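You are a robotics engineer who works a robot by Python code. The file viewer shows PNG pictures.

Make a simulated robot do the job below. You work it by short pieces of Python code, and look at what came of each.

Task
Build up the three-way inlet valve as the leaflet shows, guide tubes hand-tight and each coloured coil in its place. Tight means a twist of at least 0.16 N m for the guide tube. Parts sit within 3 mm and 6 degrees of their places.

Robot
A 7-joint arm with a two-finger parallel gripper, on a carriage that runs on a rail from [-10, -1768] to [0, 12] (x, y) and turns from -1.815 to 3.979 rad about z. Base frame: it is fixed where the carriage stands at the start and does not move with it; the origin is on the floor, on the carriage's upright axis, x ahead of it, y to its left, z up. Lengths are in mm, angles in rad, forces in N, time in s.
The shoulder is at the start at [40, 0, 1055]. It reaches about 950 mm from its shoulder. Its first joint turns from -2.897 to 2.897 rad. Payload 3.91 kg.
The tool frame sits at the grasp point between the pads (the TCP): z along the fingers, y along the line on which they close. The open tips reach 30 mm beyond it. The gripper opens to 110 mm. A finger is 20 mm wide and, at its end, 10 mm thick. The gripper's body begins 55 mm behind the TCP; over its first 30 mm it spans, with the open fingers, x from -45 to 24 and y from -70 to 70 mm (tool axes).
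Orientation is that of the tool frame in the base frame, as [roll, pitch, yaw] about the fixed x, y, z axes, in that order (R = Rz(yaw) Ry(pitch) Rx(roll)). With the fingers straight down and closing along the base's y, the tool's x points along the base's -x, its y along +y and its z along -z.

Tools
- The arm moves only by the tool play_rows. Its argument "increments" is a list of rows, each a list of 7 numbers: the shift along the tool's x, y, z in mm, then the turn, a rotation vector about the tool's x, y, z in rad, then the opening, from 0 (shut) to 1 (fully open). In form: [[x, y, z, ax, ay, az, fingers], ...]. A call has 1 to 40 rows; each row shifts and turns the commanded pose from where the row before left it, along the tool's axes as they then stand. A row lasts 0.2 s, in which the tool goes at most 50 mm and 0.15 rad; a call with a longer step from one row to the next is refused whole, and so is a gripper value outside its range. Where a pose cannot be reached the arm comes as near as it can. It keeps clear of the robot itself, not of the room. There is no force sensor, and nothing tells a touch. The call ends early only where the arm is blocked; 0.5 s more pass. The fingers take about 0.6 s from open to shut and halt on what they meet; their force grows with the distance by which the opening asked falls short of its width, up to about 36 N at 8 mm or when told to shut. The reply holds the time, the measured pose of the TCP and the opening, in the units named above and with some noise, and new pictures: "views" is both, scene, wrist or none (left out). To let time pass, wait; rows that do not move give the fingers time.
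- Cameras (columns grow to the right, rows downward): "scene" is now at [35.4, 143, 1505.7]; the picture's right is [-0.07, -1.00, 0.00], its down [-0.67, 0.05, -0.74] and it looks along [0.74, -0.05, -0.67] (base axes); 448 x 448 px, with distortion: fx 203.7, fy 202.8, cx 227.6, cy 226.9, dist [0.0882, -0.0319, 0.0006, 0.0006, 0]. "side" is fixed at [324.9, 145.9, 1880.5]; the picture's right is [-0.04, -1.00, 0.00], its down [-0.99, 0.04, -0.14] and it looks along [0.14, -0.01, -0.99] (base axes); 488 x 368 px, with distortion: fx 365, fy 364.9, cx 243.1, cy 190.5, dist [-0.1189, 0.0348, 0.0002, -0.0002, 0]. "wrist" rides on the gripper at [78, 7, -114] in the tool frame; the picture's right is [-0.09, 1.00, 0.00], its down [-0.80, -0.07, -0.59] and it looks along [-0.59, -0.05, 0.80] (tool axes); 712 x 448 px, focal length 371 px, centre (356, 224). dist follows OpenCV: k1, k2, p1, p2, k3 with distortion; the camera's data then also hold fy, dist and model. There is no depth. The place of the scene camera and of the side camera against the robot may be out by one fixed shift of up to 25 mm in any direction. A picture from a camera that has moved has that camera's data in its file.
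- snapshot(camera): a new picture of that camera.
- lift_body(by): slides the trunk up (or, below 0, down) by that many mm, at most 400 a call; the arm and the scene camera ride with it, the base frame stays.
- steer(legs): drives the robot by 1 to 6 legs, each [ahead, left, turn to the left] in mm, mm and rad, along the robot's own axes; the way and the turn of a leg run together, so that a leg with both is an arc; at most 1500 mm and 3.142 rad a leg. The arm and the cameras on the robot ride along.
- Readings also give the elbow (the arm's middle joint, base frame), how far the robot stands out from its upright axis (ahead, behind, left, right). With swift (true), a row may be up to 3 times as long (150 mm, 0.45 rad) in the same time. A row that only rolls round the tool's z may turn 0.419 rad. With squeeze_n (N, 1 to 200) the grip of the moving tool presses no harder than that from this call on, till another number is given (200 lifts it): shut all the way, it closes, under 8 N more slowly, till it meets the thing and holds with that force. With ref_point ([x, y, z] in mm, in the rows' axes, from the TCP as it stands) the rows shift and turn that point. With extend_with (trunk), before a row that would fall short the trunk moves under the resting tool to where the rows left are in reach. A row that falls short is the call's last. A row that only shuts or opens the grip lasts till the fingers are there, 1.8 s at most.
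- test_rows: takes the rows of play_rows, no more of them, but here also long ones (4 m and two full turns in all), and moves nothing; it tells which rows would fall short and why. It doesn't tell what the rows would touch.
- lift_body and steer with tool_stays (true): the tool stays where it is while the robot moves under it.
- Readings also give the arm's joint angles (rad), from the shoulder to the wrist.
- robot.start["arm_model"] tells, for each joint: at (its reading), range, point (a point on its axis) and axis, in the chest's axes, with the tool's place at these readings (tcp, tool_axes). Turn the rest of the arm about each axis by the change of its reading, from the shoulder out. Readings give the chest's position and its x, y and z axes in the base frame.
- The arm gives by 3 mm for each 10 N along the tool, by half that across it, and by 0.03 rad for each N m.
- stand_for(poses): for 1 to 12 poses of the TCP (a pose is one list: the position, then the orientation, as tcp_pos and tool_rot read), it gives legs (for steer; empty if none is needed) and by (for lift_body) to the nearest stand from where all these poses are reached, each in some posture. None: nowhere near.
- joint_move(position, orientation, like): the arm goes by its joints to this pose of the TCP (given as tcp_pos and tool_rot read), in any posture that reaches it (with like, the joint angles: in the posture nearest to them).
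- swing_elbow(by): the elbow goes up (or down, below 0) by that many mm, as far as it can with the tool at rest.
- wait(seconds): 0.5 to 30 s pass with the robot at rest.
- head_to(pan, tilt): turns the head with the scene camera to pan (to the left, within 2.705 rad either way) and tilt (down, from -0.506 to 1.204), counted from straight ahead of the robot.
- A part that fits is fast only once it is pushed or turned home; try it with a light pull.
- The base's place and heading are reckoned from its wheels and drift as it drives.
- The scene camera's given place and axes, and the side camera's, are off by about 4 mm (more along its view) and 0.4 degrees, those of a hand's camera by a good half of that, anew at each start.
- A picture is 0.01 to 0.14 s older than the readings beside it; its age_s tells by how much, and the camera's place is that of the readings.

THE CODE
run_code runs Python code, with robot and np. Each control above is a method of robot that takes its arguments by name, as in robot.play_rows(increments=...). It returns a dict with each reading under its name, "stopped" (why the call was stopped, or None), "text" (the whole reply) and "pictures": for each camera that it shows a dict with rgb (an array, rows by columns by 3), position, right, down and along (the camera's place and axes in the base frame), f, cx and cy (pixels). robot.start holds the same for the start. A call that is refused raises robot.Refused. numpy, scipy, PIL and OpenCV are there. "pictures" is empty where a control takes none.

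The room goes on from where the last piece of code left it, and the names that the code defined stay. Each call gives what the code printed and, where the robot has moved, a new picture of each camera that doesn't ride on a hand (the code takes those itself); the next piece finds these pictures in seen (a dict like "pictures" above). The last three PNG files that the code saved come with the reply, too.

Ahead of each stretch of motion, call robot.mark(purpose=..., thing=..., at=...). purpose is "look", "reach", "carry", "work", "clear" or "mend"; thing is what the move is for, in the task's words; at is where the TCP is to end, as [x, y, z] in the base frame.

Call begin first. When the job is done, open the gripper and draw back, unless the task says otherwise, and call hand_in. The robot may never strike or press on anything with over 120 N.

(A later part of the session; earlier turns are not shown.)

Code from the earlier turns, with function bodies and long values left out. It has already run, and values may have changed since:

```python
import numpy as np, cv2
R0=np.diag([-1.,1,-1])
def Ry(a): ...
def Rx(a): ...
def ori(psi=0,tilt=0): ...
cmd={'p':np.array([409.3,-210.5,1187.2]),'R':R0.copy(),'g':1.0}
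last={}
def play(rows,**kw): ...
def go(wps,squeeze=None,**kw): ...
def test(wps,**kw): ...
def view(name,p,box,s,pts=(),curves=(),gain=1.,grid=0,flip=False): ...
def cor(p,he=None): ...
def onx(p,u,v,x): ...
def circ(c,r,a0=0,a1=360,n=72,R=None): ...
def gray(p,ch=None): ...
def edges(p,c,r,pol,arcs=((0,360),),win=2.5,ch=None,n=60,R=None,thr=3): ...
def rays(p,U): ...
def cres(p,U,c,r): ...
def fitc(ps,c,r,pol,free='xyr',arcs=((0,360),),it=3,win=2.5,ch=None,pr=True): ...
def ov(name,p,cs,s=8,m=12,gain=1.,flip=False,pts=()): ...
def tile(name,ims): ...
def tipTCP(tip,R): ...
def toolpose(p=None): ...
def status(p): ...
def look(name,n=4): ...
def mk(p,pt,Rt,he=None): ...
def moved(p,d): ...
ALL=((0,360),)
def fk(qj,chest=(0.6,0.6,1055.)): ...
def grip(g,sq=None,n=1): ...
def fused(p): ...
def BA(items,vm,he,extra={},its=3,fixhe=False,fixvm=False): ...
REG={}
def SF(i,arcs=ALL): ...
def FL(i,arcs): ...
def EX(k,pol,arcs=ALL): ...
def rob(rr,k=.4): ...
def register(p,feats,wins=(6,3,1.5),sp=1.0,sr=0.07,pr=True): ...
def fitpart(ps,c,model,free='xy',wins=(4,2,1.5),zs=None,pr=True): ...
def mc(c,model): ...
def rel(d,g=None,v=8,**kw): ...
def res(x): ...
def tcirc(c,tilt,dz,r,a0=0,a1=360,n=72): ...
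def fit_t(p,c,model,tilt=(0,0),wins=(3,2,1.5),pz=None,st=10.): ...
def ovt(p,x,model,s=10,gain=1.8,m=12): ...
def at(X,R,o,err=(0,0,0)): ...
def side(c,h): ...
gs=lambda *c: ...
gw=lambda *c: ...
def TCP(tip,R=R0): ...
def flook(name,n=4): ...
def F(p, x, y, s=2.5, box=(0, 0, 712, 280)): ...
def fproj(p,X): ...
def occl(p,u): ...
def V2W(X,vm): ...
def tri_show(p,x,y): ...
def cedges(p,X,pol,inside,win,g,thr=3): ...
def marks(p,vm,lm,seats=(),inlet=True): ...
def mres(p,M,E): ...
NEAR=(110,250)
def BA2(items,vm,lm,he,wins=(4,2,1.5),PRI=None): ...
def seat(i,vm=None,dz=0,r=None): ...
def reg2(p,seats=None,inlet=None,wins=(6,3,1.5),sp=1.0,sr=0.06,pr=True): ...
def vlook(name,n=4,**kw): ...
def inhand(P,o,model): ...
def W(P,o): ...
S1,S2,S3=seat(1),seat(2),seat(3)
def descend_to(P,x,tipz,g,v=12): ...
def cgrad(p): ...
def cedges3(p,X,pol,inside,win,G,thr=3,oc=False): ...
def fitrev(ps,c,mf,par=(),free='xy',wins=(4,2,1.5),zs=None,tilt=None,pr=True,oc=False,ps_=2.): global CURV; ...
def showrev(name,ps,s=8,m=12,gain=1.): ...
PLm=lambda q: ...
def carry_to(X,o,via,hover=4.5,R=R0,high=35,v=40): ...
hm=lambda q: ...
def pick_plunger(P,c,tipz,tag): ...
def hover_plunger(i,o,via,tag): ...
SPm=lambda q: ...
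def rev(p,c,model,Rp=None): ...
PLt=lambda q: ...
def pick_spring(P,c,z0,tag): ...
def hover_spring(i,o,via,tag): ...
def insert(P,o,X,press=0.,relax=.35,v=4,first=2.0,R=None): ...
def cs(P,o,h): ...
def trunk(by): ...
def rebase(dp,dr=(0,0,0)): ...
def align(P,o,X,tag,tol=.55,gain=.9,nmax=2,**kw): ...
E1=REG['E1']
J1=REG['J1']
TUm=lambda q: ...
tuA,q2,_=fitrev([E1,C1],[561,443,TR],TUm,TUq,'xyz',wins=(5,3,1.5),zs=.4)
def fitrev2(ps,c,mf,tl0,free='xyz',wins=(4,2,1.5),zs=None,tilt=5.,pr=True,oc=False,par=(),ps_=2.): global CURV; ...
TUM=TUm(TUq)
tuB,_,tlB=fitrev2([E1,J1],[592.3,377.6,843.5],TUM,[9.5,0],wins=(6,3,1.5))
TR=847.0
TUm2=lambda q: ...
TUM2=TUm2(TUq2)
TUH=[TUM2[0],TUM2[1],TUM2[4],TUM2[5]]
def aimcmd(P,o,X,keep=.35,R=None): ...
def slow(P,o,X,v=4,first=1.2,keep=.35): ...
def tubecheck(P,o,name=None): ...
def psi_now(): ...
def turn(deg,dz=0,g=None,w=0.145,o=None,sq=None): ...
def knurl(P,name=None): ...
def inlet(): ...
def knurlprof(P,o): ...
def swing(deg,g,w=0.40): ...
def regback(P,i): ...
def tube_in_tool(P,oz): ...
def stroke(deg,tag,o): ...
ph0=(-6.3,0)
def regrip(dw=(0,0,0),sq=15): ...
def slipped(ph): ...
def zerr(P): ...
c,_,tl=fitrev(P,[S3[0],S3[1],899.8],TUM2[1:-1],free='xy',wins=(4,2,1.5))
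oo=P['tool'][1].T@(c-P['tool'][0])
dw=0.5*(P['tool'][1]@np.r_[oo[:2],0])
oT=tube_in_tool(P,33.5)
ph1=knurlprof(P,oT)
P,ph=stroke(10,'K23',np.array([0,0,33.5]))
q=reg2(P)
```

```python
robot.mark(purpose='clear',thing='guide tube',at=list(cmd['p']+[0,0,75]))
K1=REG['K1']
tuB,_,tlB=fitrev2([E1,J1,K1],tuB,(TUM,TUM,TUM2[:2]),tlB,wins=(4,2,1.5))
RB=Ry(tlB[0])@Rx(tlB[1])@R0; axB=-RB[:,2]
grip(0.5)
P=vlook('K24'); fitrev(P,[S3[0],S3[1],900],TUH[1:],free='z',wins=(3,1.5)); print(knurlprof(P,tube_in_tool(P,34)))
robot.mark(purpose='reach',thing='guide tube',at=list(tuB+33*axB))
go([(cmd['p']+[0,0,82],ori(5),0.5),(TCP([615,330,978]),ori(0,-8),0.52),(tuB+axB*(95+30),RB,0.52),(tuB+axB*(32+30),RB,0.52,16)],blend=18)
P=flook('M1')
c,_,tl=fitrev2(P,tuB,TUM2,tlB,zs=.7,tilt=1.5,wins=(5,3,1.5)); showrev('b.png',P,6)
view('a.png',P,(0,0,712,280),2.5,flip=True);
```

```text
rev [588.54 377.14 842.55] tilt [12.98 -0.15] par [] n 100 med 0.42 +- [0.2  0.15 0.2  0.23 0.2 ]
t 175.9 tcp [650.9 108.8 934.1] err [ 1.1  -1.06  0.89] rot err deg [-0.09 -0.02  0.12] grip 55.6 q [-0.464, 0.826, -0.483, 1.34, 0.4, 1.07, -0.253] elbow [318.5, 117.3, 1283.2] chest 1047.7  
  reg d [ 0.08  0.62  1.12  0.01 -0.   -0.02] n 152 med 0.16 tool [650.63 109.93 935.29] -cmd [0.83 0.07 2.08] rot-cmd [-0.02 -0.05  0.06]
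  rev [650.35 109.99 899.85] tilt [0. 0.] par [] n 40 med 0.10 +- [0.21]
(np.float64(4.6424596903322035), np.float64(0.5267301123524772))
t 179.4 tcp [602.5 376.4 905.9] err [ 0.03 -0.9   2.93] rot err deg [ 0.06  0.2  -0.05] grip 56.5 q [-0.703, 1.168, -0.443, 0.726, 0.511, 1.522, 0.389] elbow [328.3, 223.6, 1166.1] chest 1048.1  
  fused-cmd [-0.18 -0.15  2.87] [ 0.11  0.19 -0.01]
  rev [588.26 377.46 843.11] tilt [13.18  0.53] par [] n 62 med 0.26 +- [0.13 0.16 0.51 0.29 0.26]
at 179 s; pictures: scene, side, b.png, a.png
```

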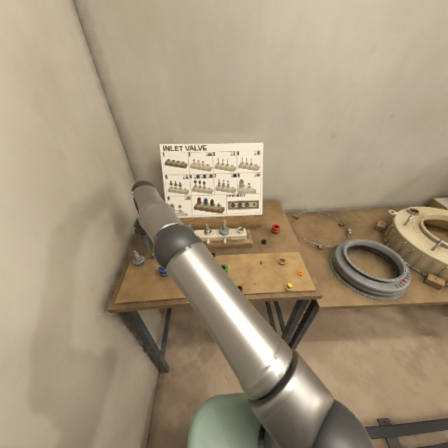

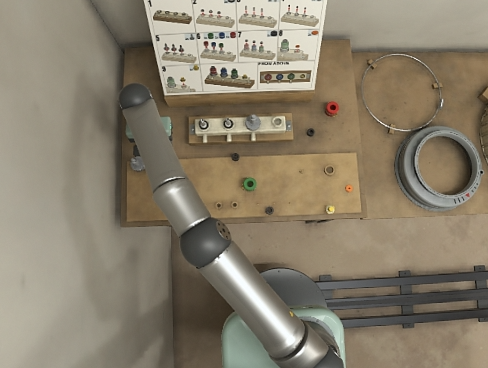

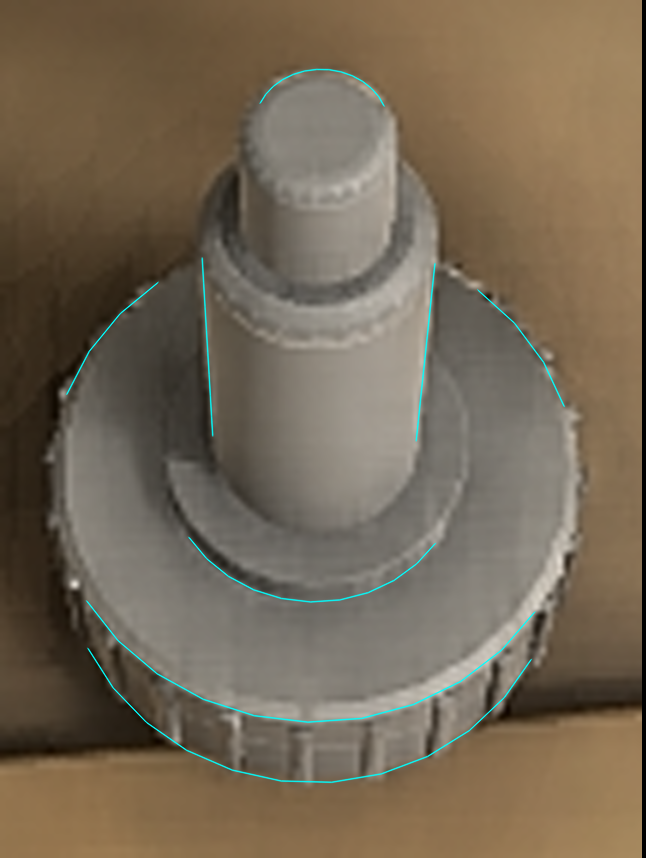

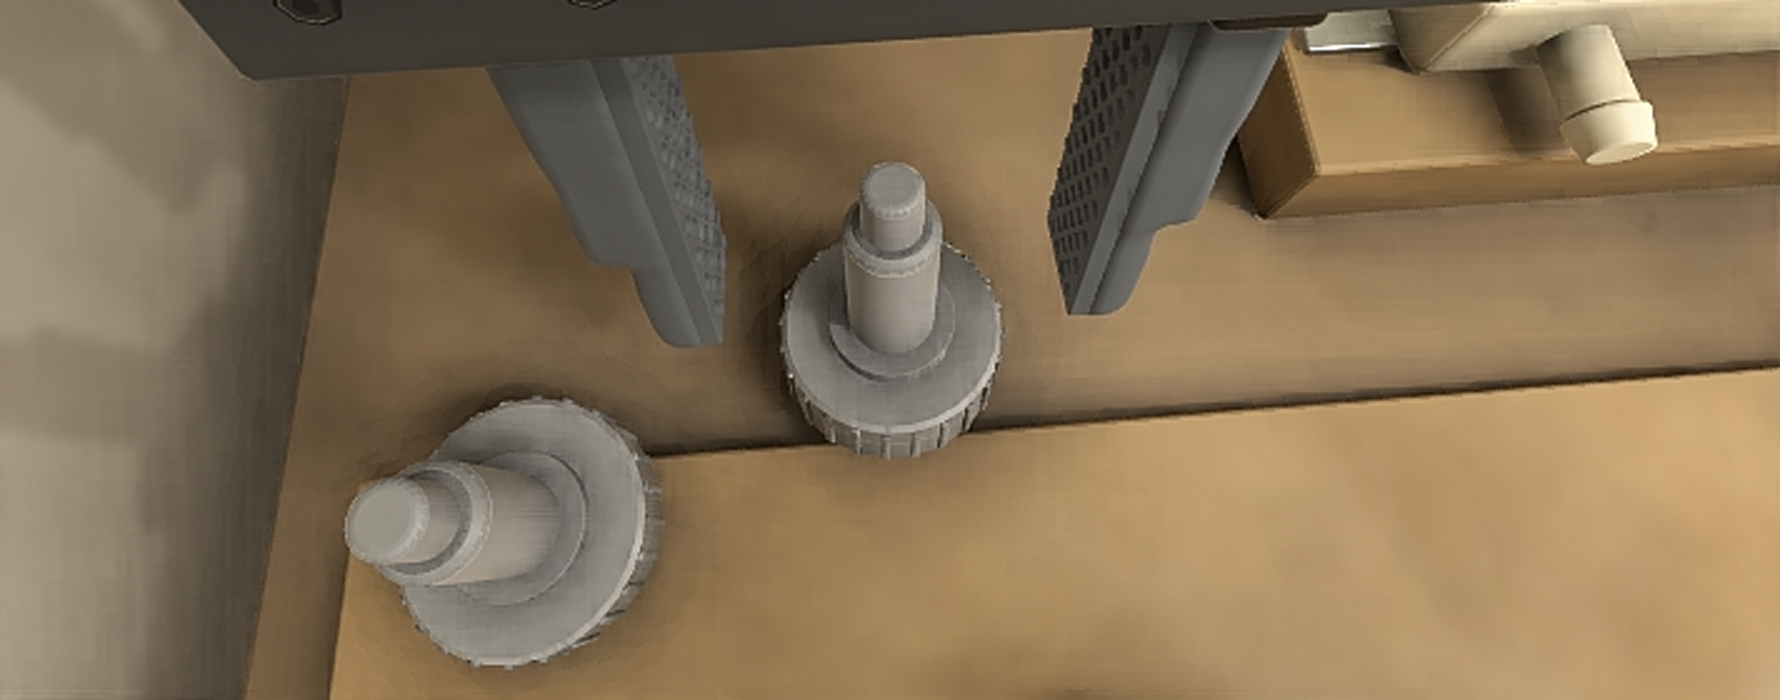

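```python
rebase([0.4,0,2.2])
e=P['tool'][0]-cmd['p']
RB=Ry(tl[0]-0.15)@Rx(0.2)@R0; axB=Ry(tl[0])@Rx(tl[1])@[0,0,1.]
go([(c+axB*33.3-e*.7,RB,0.48)],v=12)
P=flook('M2'); c,_,tl=fitrev2(P,c,TUM2[:-1],tl,zs=.6,tilt=.5); oo=P['tool'][1].T@(c-P['tool'][0]); print('in tool',oo)
assert abs(oo[1])<2.5
grip(0,15)
P=flook('M3'); pt,Rt=P['tool']
TUH2=TUH+[('c',62.3,4.9,-50,50,0)]
ref=REG['K3']
def tubepose(P,o):
    """tube in the tool frame: bottom centre and axis"""
    pt,Rt=P['tool']; Q=mk(P,np.zeros(3),R0)
    c,_,tl=fitrev2(Q,R0@o,TUH3,[0,0],zs=.5,tilt=3,wins=(3,2,1.5))
    return R0.T@c, tl
Q=mk(ref,np.zeros(3),R0); o_ref=np.array([0.27,0.13,33.51])
def TUH3f(q): return TUH+[('c',q[0],7.95,-50,50,0),('c',q[1],5.3,-50,50,0)]
_,q3,_=fitrev2(Q,R0@o_ref,TUH3f,[-0.26,-0.08],free='',tilt=.02,par=[47.5,61],wins=(3,2,1.5)); a=showrev(None,Q,4)
TUH3=TUH3f(q3)
for k in ('K3','K4','K6'): print(k,tubepose(REG[k],o_ref))
oT,tlT=tubepose(P,np.array([oo[0],0,oo[2]])); print(oT,tlT)
tile('a.png',a+showrev(None,P,4))
```

```text
t 180.5 tcp [598.6 376.3 875.6] err [ 2.34 -0.96  0.54] rot err deg [-0.28  0.14  0.03] grip 52.4 q [-0.714, 1.183, -0.433, 0.784, 0.513, 1.452, 0.375] elbow [327.7, 229.5, 1157.6] chest 1048.1  
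  fused-cmd [ 1.25 -0.03  0.67] [-0.12  0.12  0.04]
  rev [587.91 377.96 843.75] tilt [12.82  0.29] par [] n 52 med 0.28 +- [0.16 0.15 0.47 0.4  0.27]
in tool [ 2.07  0.69 33.32]
t 181.7 tcp [598.6 376.3 875.7] err [ 2.34 -0.96  0.64] rot err deg [-0.28  0.14  0.03] grip 41.3 q [-0.714, 1.183, -0.433, 0.784, 0.513, 1.452, 0.375] elbow [327.7, 229.5, 1157.6] chest 1048.1  
  fused-cmd [ 1.25 -0.03  0.72] [-0.12  0.12  0.04]
  rev [ -0.27   0.13 -33.51] tilt [-0.26 -0.08] par [49.   62.63] n 64 med 0.18 +- [0.02 0.02 0.2  0.15]
  rev [ -0.34   0.06 -33.25] tilt [-0.35 -0.22] par [] n 65 med 0.18 +- [0.16 0.15 0.45 0.25 0.23]
K3 (array([ 0.34,  0.06, 33.25]), array([-0.35, -0.22]))
  rev [ -0.3    0.09 -33.3 ] tilt [-0.36 -0.16] par [] n 62 med 0.18 +- [0.17 0.16 0.45 0.27 0.24]
K4 (array([ 0.3 ,  0.09, 33.3 ]), array([-0.36, -0.16]))
  rev [ -0.25   0.06 -33.24] tilt [-0.47 -0.22] par [] n 62 med 0.20 +- [0.17 0.16 0.45 0.26 0.25]
K6 (array([ 0.25,  0.06, 33.24]), array([-0.47, -0.22]))
  rev [ -2.73  -0.01 -32.88] tilt [ 1.01 -0.44] par [] n 56 med 0.43 +- [0.17 0.19 0.46 0.29 0.32]
[ 2.73 -0.01 32.88] [ 1.01 -0.44]
at 182 s; pictures: scene, side, a.png
```

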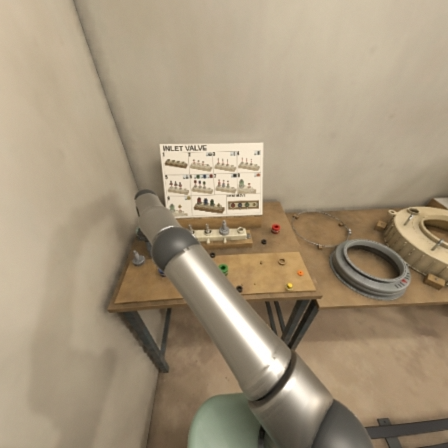

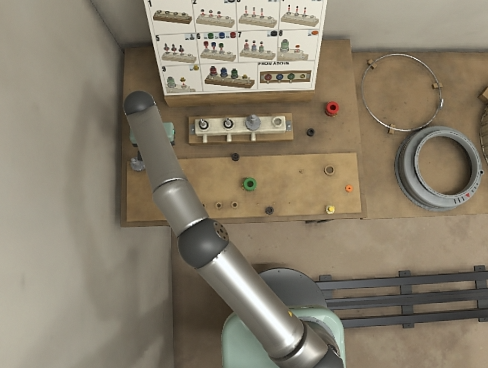

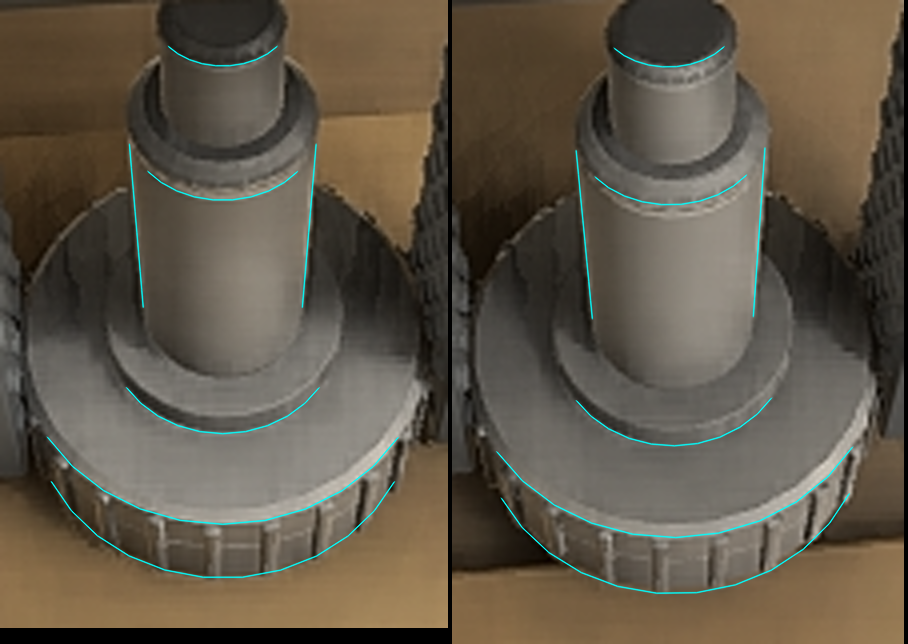

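```python
oT=np.array([2.3,0.05,33.2])
X=np.array([649.8,178.35,944])
robot.mark(purpose='carry',thing='guide tube',at=list(at([S2[0],S2[1],905.8],R0,oT)))
go([(cmd['p']+axB*35,None,0),(at([600,345,955],R0,oT),ori(0,-5),0),(at([622,200,976],R0,oT),R0,0),(at([X[0],X[1],974],R0,oT),R0,0),(at(X,R0,oT),R0,0,7)],blend=18)
SEATS=[(1,NEAR),(2,(140,220))]
P=vlook('M4')
oT,tlT=tubepose(P,oT); print(oT,tlT,'bottom',W(P,oT),'aim',X); a=showrev(None,P,4)
tubepose(REG['K4'],o_ref); tile('a.png',a+showrev(None,REG['K4'],4))
```

```text
t 184.9 tcp [651.7 179.  977.6] err [-0.4  0.7  0.4] rot err deg [-0.09  0.23 -0.21] grip 40.9 q [-0.571, 0.833, -0.524, 1.21, 0.407, 1.206, 0.049] elbow [303.9, 148.5, 1280.9] chest 1048.4  
  reg d [ 0.23 -0.36  0.2   0.    0.   -0.02] n 146 med 0.17 tool [651.66 178.35 977.31] -cmd [-0.44  0.05  0.11] rot-cmd [-0.08  0.22 -0.19]
  rev [ -2.12   0.06 -32.91] tilt [-0.86 -0.35] par [] n 61 med 0.26 +- [0.17 0.17 0.45 0.27 0.25]
[ 2.12  0.06 32.91] [-0.86 -0.35] bottom [649.41 178.37 944.41] aim [649.8  178.35 944.  ]
  rev [ -0.3    0.09 -33.3 ] tilt [-0.36 -0.16] par [] n 62 med 0.18 +- [0.17 0.16 0.45 0.27 0.24]
at 185 s; pictures: scene, side, a.png
```

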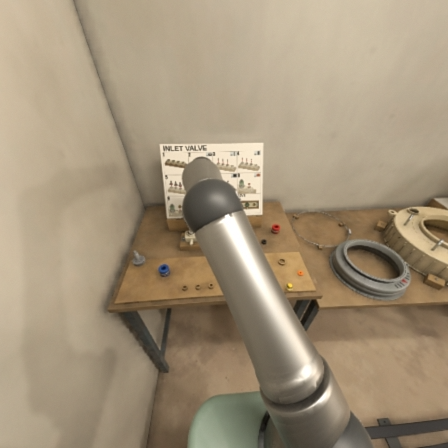

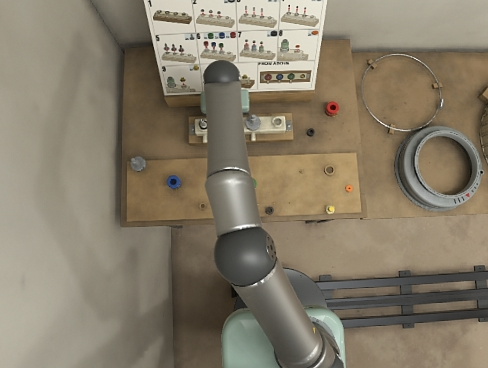

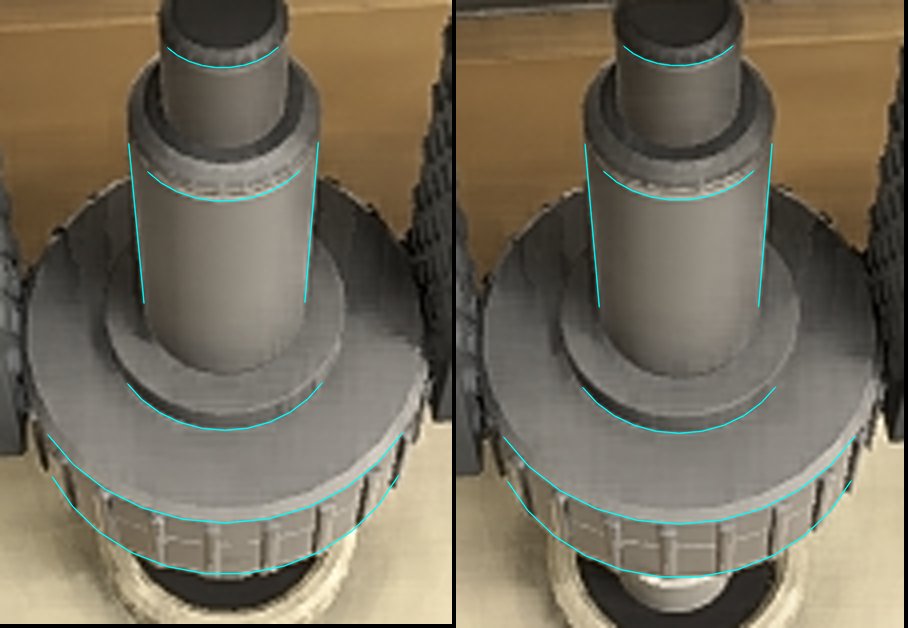

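```python
EM=np.array([-0.2,0.35,-0.4])
slow(P,oT,[649.85,178.35,927],v=3.5,keep=.5)
SEATS=[(1,NEAR)]
P=vlook('M5'); o2,t2=tubepose(P,oT); print('bottom',W(P,o2))
```

```text
move [  0.32  -0.17 -17.16]
t 186.1 tcp [653.4 176.9 958.6] err [ 0.98 -1.23 -1.44] rot err deg [-0.09  0.23 -0.21] grip 40.9 q [-0.578, 0.86, -0.539, 1.22, 0.435, 1.176, 0.03] elbow [308.5, 152.5, 1272.7] chest 1050.0  
  reg d [-0.07 -0.33 -0.31  0.01  0.01 -0.05] n 139 med 0.16 tool [653.31 177.74 959.8 ] -cmd [ 0.89 -0.4  -0.25] rot-cmd [-0.05  0.16 -0.17]
  rev [ -2.09   0.   -32.7 ] tilt [-1.04 -0.41] par [] n 66 med 0.28 +- [0.17 0.16 0.45 0.25 0.24]
bottom [651.13 177.72 927.1 ]
at 186 s; pictures: scene, side
```

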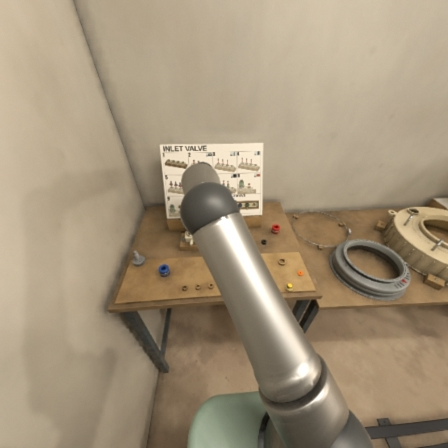

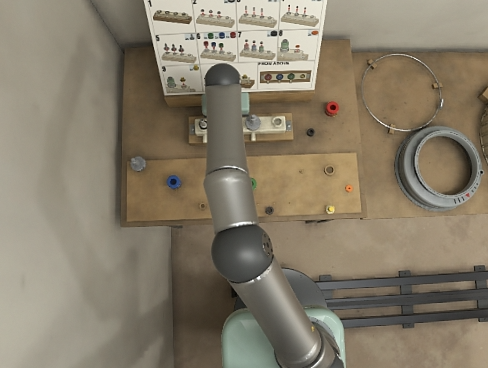

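```python
slow(P,oT,[650.5,178.05,912],v=4,keep=.5)
P=vlook('M6'); o2,t2=tubepose(P,oT); print('bottom',W(P,o2))
assert abs(W(P,o2)[2]-912)<1.6
slow(P,oT,[S2[0],S2[1],903],v=3,keep=.5)
P=vlook('M7'); o2,t2=tubepose(P,oT); print('bottom',W(P,o2),knurlprof(P,o2)); fitrev(P,[S2[0],S2[1],906],TUH[1:],free='z',wins=(3,1.5))
view('a.png',P,(240,40,480,270),3,flip=True);
```

```text
move [ -0.05  -0.1  -14.82]
t 187.2 tcp [653.  176.9 945.5] err [ 0.64 -1.13  0.28] rot err deg [-0.09  0.23 -0.21] grip 40.9 q [-0.576, 0.874, -0.531, 1.237, 0.44, 1.147, 0.026] elbow [309.5, 154.9, 1267.0] chest 1050.0  
  reg d [-0.07 -0.2  -0.3   0.01  0.   -0.01] n 138 med 0.15 tool [652.62 177.69 945.32] -cmd [ 0.26 -0.34  0.1 ] rot-cmd [-0.06  0.2  -0.18]
  rev [ -2.11   0.08 -32.62] tilt [-1.08 -0.32] par [] n 63 med 0.25 +- [0.16 0.17 0.45 0.25 0.25]
bottom [650.4  177.75 912.72]
  move [ 0.65 -0.18 -9.18]
t 188.3 tcp [654.9 177.7 938.2] err [ 1.88 -0.15  2.15] rot err deg [ 0.03 -0.06 -0.26] grip 41.2 q [-0.572, 0.883, -0.525, 1.237, 0.443, 1.134, 0.023] elbow [314.2, 155.3, 1267.1] chest 1050.1  
  reg d [-0.08 -0.41  0.3   0.02  0.   -0.04] n 137 med 0.17 tool [654.13 177.77 939.1 ] -cmd [ 1.11 -0.08  3.05] rot-cmd [ 0.08  0.   -0.18]
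  rev [ -4.08   0.11 -32.49] tilt [ 1.48 -0.13] par [] n 61 med 0.34 +- [0.17 0.17 0.46 0.28 0.27]
bottom [650.04 177.93 906.61] (np.float64(-1.8203329270264497), np.float64(0.489261786336453))
  rev [650.81 177.89 905.8 ] tilt [0. 0.] par [] n 40 med 0.28 +- [0.22]
at 188 s; pictures: scene, side, a.png
```

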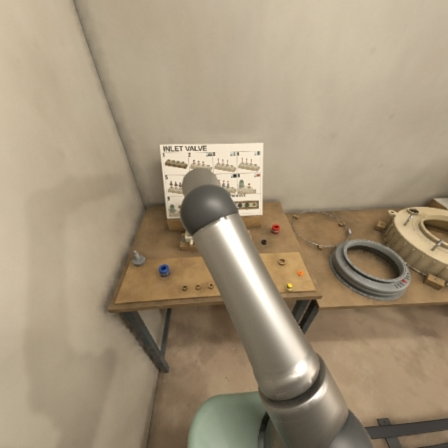

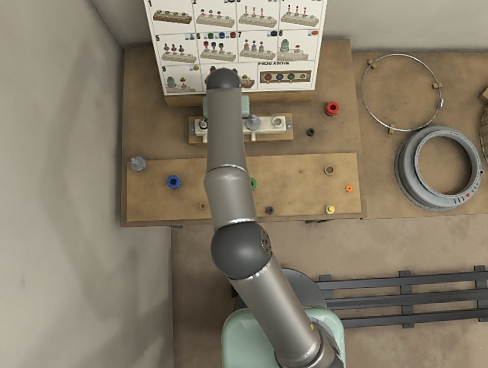

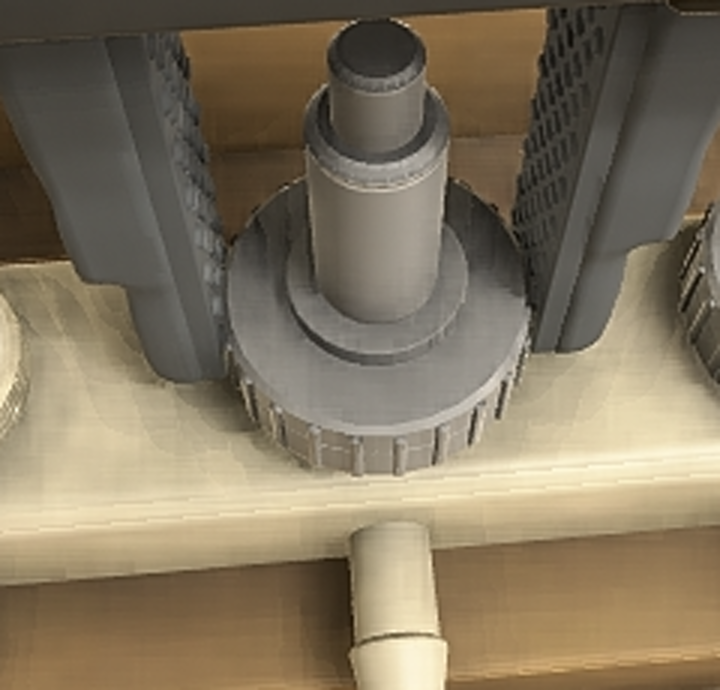

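```python
PITCH=2.0
robot.mark(purpose='work',thing='guide tube',at=list(cmd['p']))
oT=np.array([2.8,0.1,33.3])
turn(170,-0.3,o=oT)
FREE=[1]
P=flook('M8')
def regback(P,i,extra=()):
    fe=[(inlet(),1,ALL)] if i>=2 else []
    for j in FREE:
        if j!=i: fe.append((seat(j),1,((-70,70),)))
    return register(P,fe+list(extra),wins=(5,3,1.5))
q=regback(P,2)
c,_,_=fitrev(q,[S2[0],S2[1],905],TUH[1:],free='z',wins=(3,1.5)); o2=q['tool'][1].T@(c-q['tool'][0]); print(o2,knurlprof(q,o2))
view('a.png',q,(0,0,712,280),2.5,flip=True,curves=CURV[0]);
```

```text
t 193.1 tcp [647.1 177.1 937.3] err [-0.34 -0.46  1.55] rot err deg [ 0.13 -0.21 -0.2 ] grip 40.8 q [-0.822, 1.066, -1.065, 1.278, 0.922, 1.3, 2.738] elbow [298.2, 226.5, 1214.7] chest 1048.5  
  fused-cmd [-0.09 -0.92  1.56] [ 0.14 -0.13 -0.16]
  reg d [ 0.4   1.04  0.84  0.02 -0.02  0.  ] n [60, 23] med 0.25 tool [647.75 177.68 938.16] -cmd [0.31 0.12 2.41] rot-cmd [ 0.16 -0.14 -0.16]
  rev [650.81 177.89 904.44] tilt [0. 0.] par [] n 33 med 0.53 +- [0.27]
[ 2.95  0.39 33.73] (np.float64(-3.97128819532889), np.float64(0.4418246054338842))
at 193 s; pictures: scene, side, a.png
```

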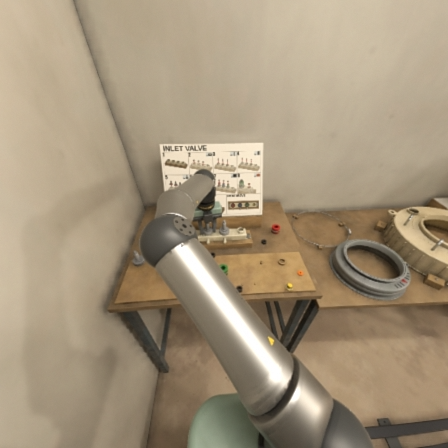

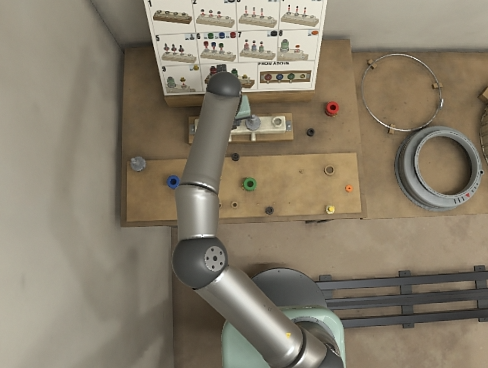

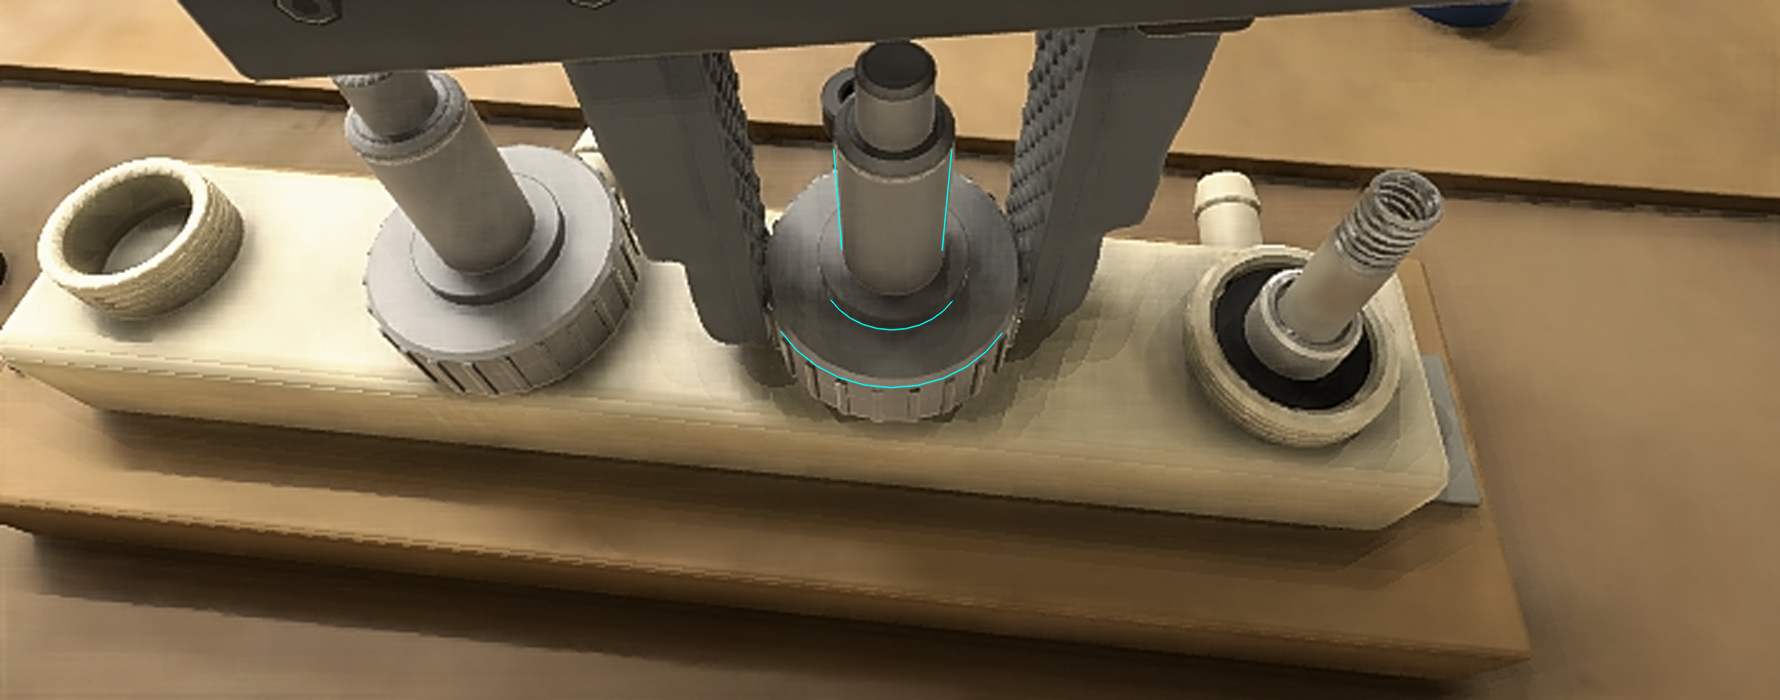

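```python
def loc(dw): return [float(x) for x in cmd['R'].T@np.array(dw,float)]
def backswing(S,zb,deg,tag):
    """open, centre on the seat axis, swing back, grip again"""
    t=np.array([S[0]-0.4,S[1],zb+33.5]); d=t-cmd['p']
    rows=[[0,0,0,0,0,0,0.5]]
    if np.linalg.norm(d)>0.4: rows+=[loc(d)+[0,0,-0.1,0.5]]; deg=deg-np.degrees(0.1)
    play(rows+swing(-deg,0.5))
    P=flook(tag+'a')
    c,_,tl=fitrev(P,[S[0],S[1],zb],TUM2[1:-1],free='xy',wins=(4,2,1.5),pr=False); oo=P['tool'][1].T@(c-P['tool'][0]); print('  in tool',oo)
    assert np.hypot(*oo[:2])<3
    dw=0.5*(P['tool'][1]@np.r_[oo[:2],0])
    if np.hypot(*oo[:2])>1.0: regrip([dw[0],dw[1],0.])
    else: grip(0,15)
    P=flook(tag+'b'); o=tube_in_tool(P,oo[2]); ph=knurlprof(P,o); print('  gripped',o,np.round(ph,2)); return ph
def run(deg,tag,feed=True):
    a=np.radians(deg); rows=[[0,0,PITCH*deg/720,0,0,0.1,0]]; a-=0.2
    n=int(np.ceil(a/0.26)); rows+=[[0,0,0,0,0,float(a/n),0]]*n+[[0,0,PITCH*deg/1440,0,0,0.1,0]]
    play(rows); P=flook(tag); o=tube_in_tool(P,33.5); ph=knurlprof(P,o); print('  psi %.0f'%psi_now(),'in tool',o,'phase',np.round(ph,2)); return P,ph
total=170
for k in range(2):
    zb=905.8-total/360*PITCH
    ph1=backswing(S2,zb,330,'M9_%d'%k)
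    P,ph=run(330,'M10_%d'%k); total+=330
    q=regback(P,2); c,_,_=fitrev(q,[S2[0],S2[1],zb-1.8],TUH[1:],free='z',wins=(3,1.5)); print('total',total,'expected z',905.8-total/360*PITCH)
    assert abs(c[2]-(905.8-total/360*PITCH))<1.0
```

```text
t 197.4 tcp [650.8 177.7 937.3] err [ 0.39 -0.19 -1.06] rot err deg [ 0.18  0.06 -0.05] grip 54.7 q [-0.241, 0.815, 0.068, 1.258, -0.052, 1.07, -2.478] elbow [333.6, 75.0, 1282.8] chest 1050.8  
  fused-cmd [ 0.22 -0.83  0.35] [ 0.18  0.03 -0.09]
  in tool [-0.41  0.18 33.85]
t 198.3 tcp [650.3 177.9 937.4] err [-0.11  0.01 -0.96] rot err deg [ 0.03 -0.01  0.  ] grip 41.6 q [-0.243, 0.813, 0.068, 1.26, -0.054, 1.068, -2.477] elbow [333.6, 75.0, 1282.8] chest 1050.8  
  fused-cmd [ 0.01 -0.23  0.56] [ 0.09 -0.07  0.  ]
  gripped [ 0.07  0.14 33.85] [-2.73  0.51]
t 204.0 tcp [652.3 177.7 936.2] err [ 1.89 -0.19 -0.78] rot err deg [ 0.14  0.08 -0.09] grip 41.6 q [-0.812, 1.075, -1.059, 1.26, 0.923, 1.307, 2.744] elbow [299.8, 225.8, 1214.4] chest 1051.1  
  fused-cmd [ 0.23 -0.38  0.12] [ 0.19  0.12 -0.1 ]
  psi -170 in tool [ 0.36  0.1  33.5 ] phase [-2.99  0.41]
  reg d [ 0.05  0.49 -0.3   0.01 -0.01  0.  ] n [59, 21] med 0.18 tool [650.69 178.   936.81] -cmd [ 0.28  0.11 -0.18] rot-cmd [ 0.21  0.11 -0.1 ]
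  rev [650.81 177.89 902.96] tilt [0. 0.] par [] n 33 med 0.30 +- [0.25]
total 500 expected z 903.0222222222221
t 209.1 tcp [651.3 178.  934.9] err [ 0.89  0.11 -1.62] rot err deg [-0.07  0.09 -0.17] grip 55.3 q [-0.237, 0.82, 0.079, 1.253, -0.065, 1.073, -2.466] elbow [335.2, 72.5, 1280.1] chest 1049.2  
  fused-cmd [ 0.81 -0.21 -0.43] [-0.03  0.09 -0.17]
  in tool [ 0.09  0.48 33.07]
t 210.2 tcp [651.2 177.7 934.8] err [ 0.79 -0.19 -1.72] rot err deg [-0.07  0.09 -0.17] grip 41.4 q [-0.237, 0.819, 0.079, 1.255, -0.066, 1.073, -2.466] elbow [335.2, 72.5, 1280.1] chest 1049.2  
  fused-cmd [ 0.53 -0.46 -0.5 ] [-0.06  0.11 -0.16]
  gripped [-0.04  0.16 33.07] [-1.96  0.59]
t 215.4 tcp [651.1 178.  935.3] err [0.69 0.11 0.15] rot err deg [ 0.17  0.2  -0.37] grip 41.4 q [-0.813, 1.086, -1.07, 1.257, 0.934, 1.312, 2.744] elbow [303.2, 227.3, 1210.9] chest 1050.2  
  fused-cmd [ 0.55 -0.87 -0.42] [ 0.1   0.21 -0.33]
  psi -170 in tool [-0.08  0.05 33.5 ] phase [-3.37  0.44]
  reg d [ 0.15  1.12 -0.04  0.05 -0.01  0.05] n [57, 22] med 0.18 tool [651.11 178.14 934.69] -cmd [ 0.7   0.26 -0.46] rot-cmd [ 0.15  0.19 -0.28]
  rev [650.81 177.89 900.95] tilt [0. 0.] par [] n 34 med 0.51 +- [0.24]
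total 830 expected z 901.1888888888889
at 215 s; pictures: scene, side
```

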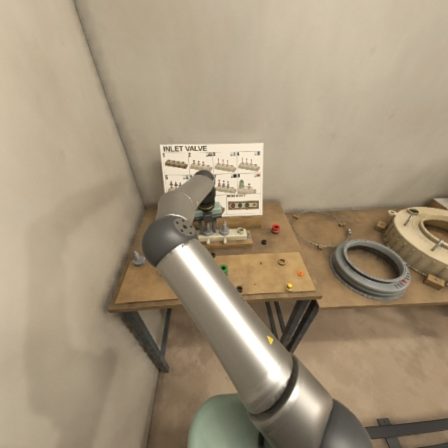

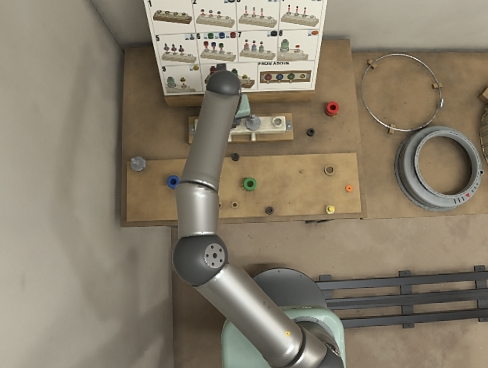

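```python
def tighten(S,tag,total):
    zb=905.8-total/360*PITCH
    ph1=backswing(S,zb,330,tag+'s')
    P,ph2=run(1080-total-10,tag+'r'); z0=zerr(P); prev=ph2[0]
    for k,dg in enumerate((20,10,10,10,10)):
        turn(dg,0,w=0.09); P=flook(tag+'t%d'%k); ph=knurlprof(P,tube_in_tool(P,33.5))
        sl=(prev-ph[0])%15; prev=ph[0]
        print('  turned',dg,'slip mod 15: %.1f'%sl,'back-twist %.2f (free %.2f)'%(zerr(P),z0))
        if 3<sl<13: break
    return P
P=tighten(S2,'M11',830)
view('a.png',P,(0,0,712,280),2.5,flip=True);
```

```text
t 219.7 tcp [650.6 175.7 934.4] err [ 0.19 -2.19 -0.29] rot err deg [-0.01  0.07  0.23] grip 55.7 q [-0.243, 0.819, 0.066, 1.26, -0.054, 1.065, -2.482] elbow [334.8, 76.6, 1282.0] chest 1048.4  
  fused-cmd [ 0.1  -1.28 -0.42] [0.04 0.05 0.15]
  in tool [-0.21 -0.74 33.08]
t 221.0 tcp [651.  177.5 934.3] err [ 0.59 -0.39 -0.39] rot err deg [ 0.16  0.   -0.4 ] grip 41.1 q [-0.243, 0.819, 0.065, 1.26, -0.051, 1.063, -2.475] elbow [333.5, 78.2, 1280.6] chest 1048.4  
  fused-cmd [ 0.43 -0.95 -0.48] [ 0.14  0.   -0.27]
  gripped [-0.18  0.17 33.08] [-2.4   0.54]
t 225.0 tcp [651.1 177.6 934.4] err [ 0.69 -0.29  0.71] rot err deg [ 0.19 -0.06  0.1 ] grip 41.0 q [-0.712, 0.963, -0.801, 1.265, 0.693, 1.189, 1.274] elbow [305.1, 189.6, 1246.4] chest 1048.7  
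  fused-cmd [ 0.36 -0.54 -0.61] [ 0.19 -0.01  0.07]
  psi -80 in tool [-0.3   0.15 33.5 ] phase [-3.32  0.45]
t 226.4 tcp [650.6 176.4 932. ] err [ 0.19 -1.49 -1.69] rot err deg [ 0.29 -0.02  0.5 ] grip 41.5 q [-0.744, 0.995, -0.88, 1.264, 0.764, 1.222, 1.581] elbow [305.1, 205.0, 1237.9] chest 1048.7  
  fused-cmd [ 0.25 -1.27 -1.25] [0.24 0.07 0.36]
  turned 20 slip mod 15: 9.4 back-twist 0.36 (free 0.07)
at 226 s; pictures: scene, side, a.png
```

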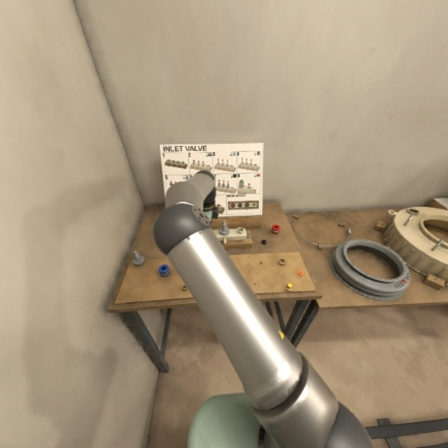

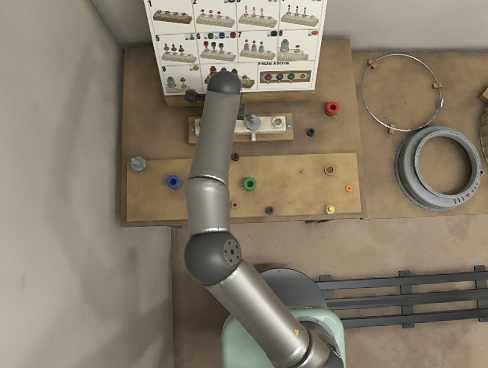

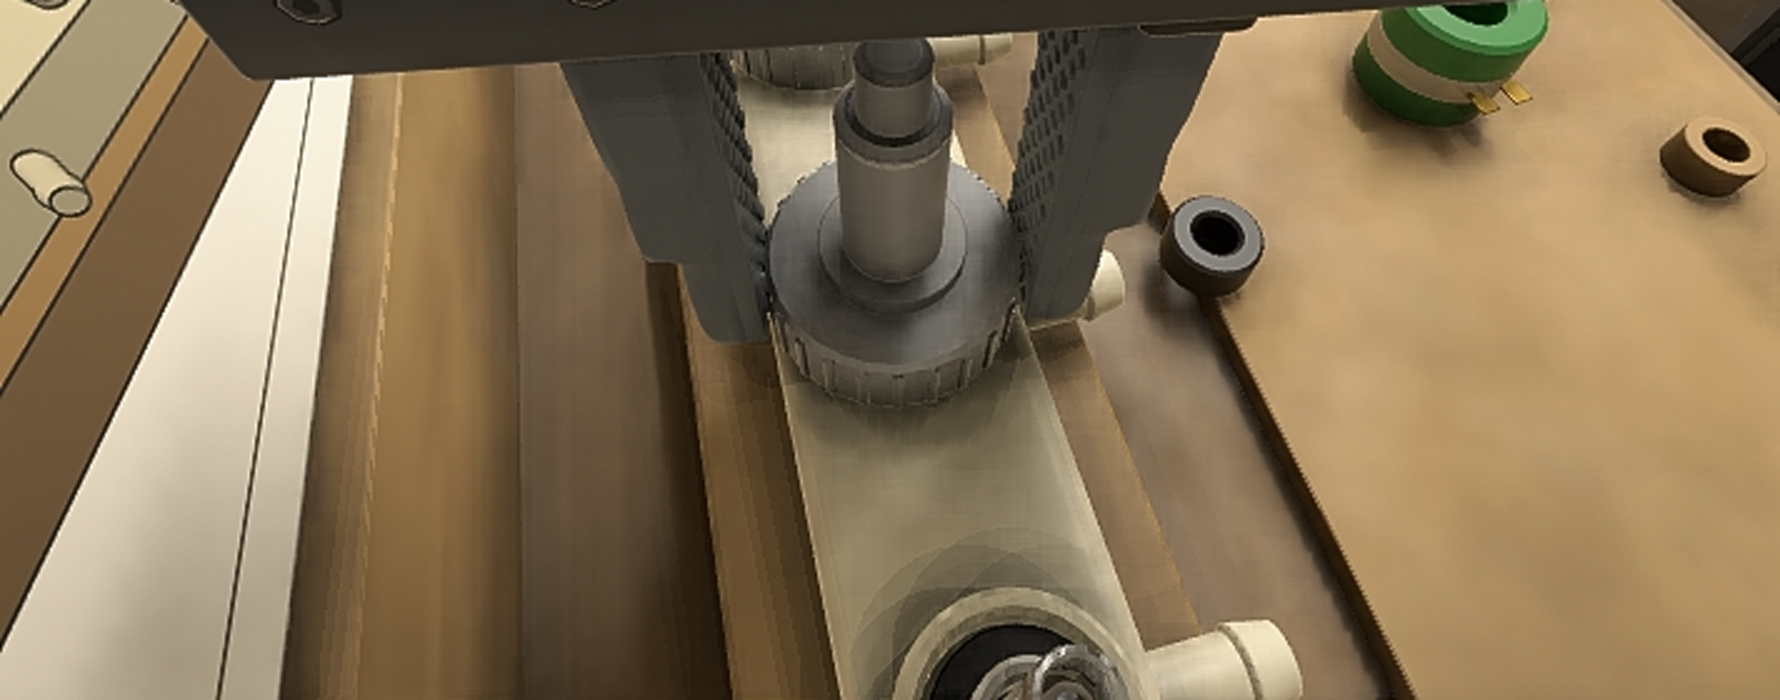

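```python
robot.mark(purpose='clear',thing='guide tube',at=list(cmd['p']+[0,0,80]))
grip(0.5)
P=flook('M12'); print('twist after release',zerr(P))
robot.mark(purpose='reach',thing='guide tube',at=list(TCP([tuA[0],tuA[1],TR+3.5])))
go([(cmd['p']+[0,0,82],ori(-60),0.5),(TCP([590,340,980]),ori(30),0.52),(TCP([tuA[0],tuA[1]-15,955]),ori(82),0.52),(TCP([tuA[0],tuA[1],925]),ori(88),0.52),(TCP([tuA[0],tuA[1],880]),ori(88),0.52,16)],blend=18,w=0.14)
P=flook('N1')
c,_,tl=fitrev2(P,np.r_[tuA[:2],847.5],TUM2,[0,0],zs=.6,tilt=1.5,wins=(5,3,1.5)); showrev('b.png',P,5)
view('a.png',P,(0,0,712,280),2.5,flip=True);
```

```text
t 227.0 tcp [650.7 176.4 932. ] err [ 0.29 -1.49 -1.69] rot err deg [ 0.24  0.05 -0.07] grip 55.6 q [-0.744, 0.995, -0.881, 1.264, 0.766, 1.222, 1.588] elbow [305.1, 205.0, 1237.9] chest 1048.7  
  fused-cmd [ 0.39 -1.1  -0.77] [ 0.24  0.06 -0.06]
twist after release -0.05933632349408265
t 233.1 tcp [561.3 440.2 910.3] err [ 0.51 -2.53  0.3 ] rot err deg [ 0.    0.03 -0.07] grip 56.8 q [-0.812, 1.002, -0.237, 0.995, 0.218, 1.168, -0.939] elbow [281.2, 241.7, 1223.6] chest 1048.7  
  fused-cmd [-0.06 -1.32  0.  ] [-0.    0.07 -0.05]
  rev [561.08 442.66 847.71] tilt [ 0.02 -0.66] par [] n 67 med 0.26 +- [0.15 0.18 0.45 0.24 0.28]
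at 233 s; pictures: scene, side, b.png, a.png
```

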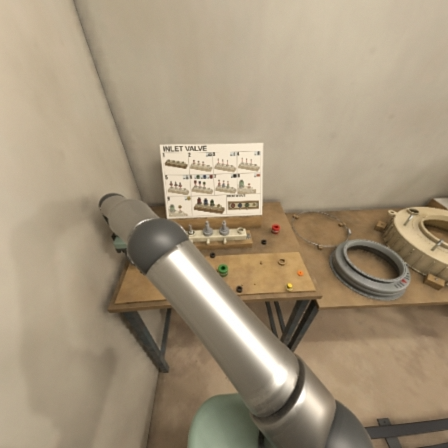

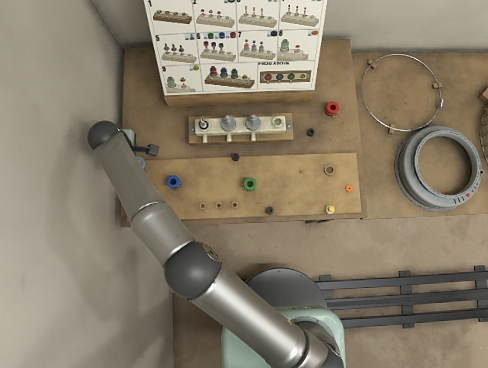

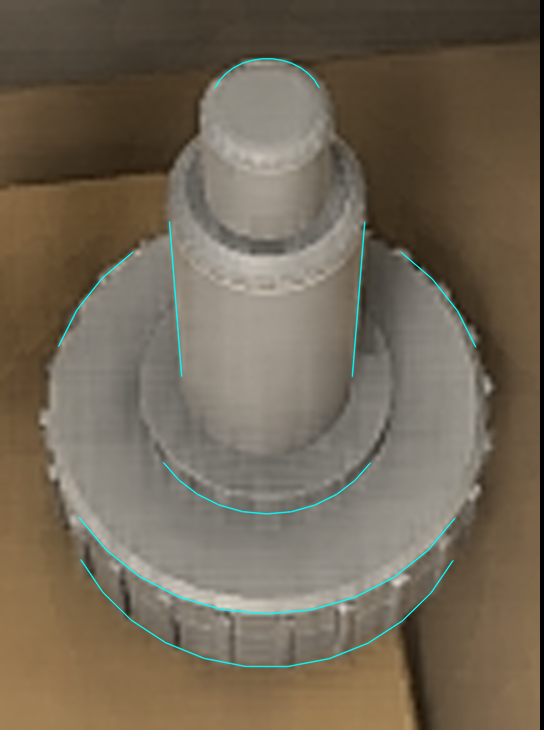

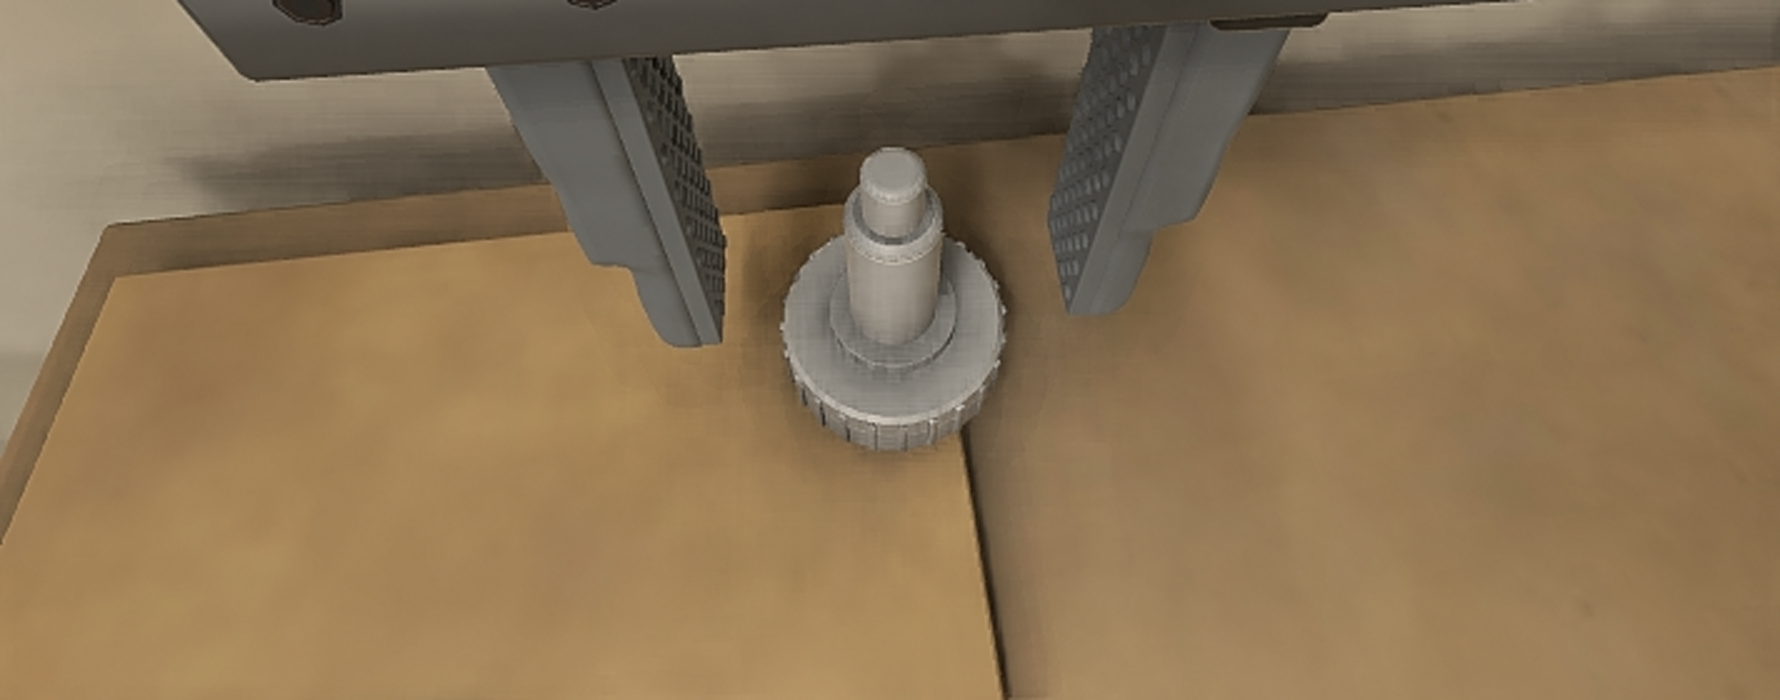

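```python
e=P['tool'][0]-cmd['p']
go([(np.r_[c[:2],847.6+33.3]-e*.6,None,0.48)],v=12)
P=flook('N2'); c,_,tl=fitrev2(P,c,TUM2[:-1],[0,0],zs=.5,tilt=.3); oo=P['tool'][1].T@(c-P['tool'][0]); print('in tool',oo)
assert abs(oo[1])<2.5
grip(0,15)
P=flook('N3'); oT,tlT=tubepose(P,np.array([oo[0],0,oo[2]]))
X=np.array([650.85,246.2,944])
robot.mark(purpose='carry',thing='guide tube',at=list(at([S1[0],S1[1],905.8],R0,oT)))
go([(cmd['p']+[0,-8,60],ori(86),0),(at([590,370,962],R0,oT),ori(55),0),(at([640,275,974],R0,oT),ori(5),0),(at([X[0],X[1],970],R0,oT),R0,0),(at(X,R0,oT),R0,0,7)],blend=18)
SEATS=[(1,(140,220))]
P=vlook('N4')
oT,tlT=tubepose(P,oT); print(oT,tlT,'bottom',W(P,oT),'aim',X); showrev('a.png',P,4);
```

```text
t 234.2 tcp [561.4 443.2 879.1] err [ 0.28 -0.26 -1.8 ] rot err deg [ 0.01  0.15 -0.07] grip 52.4 q [-0.808, 1.042, -0.227, 1.002, 0.218, 1.121, -0.939] elbow [285.2, 245.7, 1208.7] chest 1048.7  
  fused-cmd [-0.06 -0.88 -1.15] [-0.04  0.13 -0.06]
  rev [560.87 442.61 847.39] tilt [0.03 0.03] par [] n 57 med 0.30 +- [0.12 0.21 0.39 0.21 0.27]
in tool [-0.04  0.12 32.36]
t 235.2 tcp [561.3 442.9 879.5] err [ 0.18 -0.56 -1.4 ] rot err deg [ 0.01  0.15 -0.07] grip 41.2 q [-0.808, 1.042, -0.227, 1.004, 0.218, 1.121, -0.939] elbow [284.0, 243.9, 1211.9] chest 1048.7  
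  fused-cmd [-0.3  -1.22 -1.35] [-0.06  0.16 -0.07]
  rev [  0.27   0.16 -32.38] tilt [-0.37  0.02] par [] n 64 med 0.20 +- [0.17 0.15 0.45 0.26 0.22]
t 239.4 tcp [649.8 245.1 976.6] err [-0.78 -0.94  0.22] rot err deg [-0.09  0.29  0.09] grip 41.2 q [-0.661, 0.908, -0.569, 1.089, 0.461, 1.269, 0.136] elbow [305.3, 180.4, 1258.1] chest 1048.0  
  reg d [ 0.01  0.38  0.93 -0.    0.01  0.01] n 91 med 0.14 tool [650.59 245.5  976.7 ] -cmd [ 0.01 -0.54  0.32] rot-cmd [-0.09  0.27  0.05]
  rev [  0.3    0.14 -32.29] tilt [-0.51 -0.02] par [] n 60 med 0.17 +- [0.18 0.15 0.45 0.27 0.23]
[-0.3   0.14 32.29] [-0.51 -0.02] bottom [650.75 245.59 944.42] aim [650.85 246.2  944.  ]
at 239 s; pictures: scene, side, a.png
```

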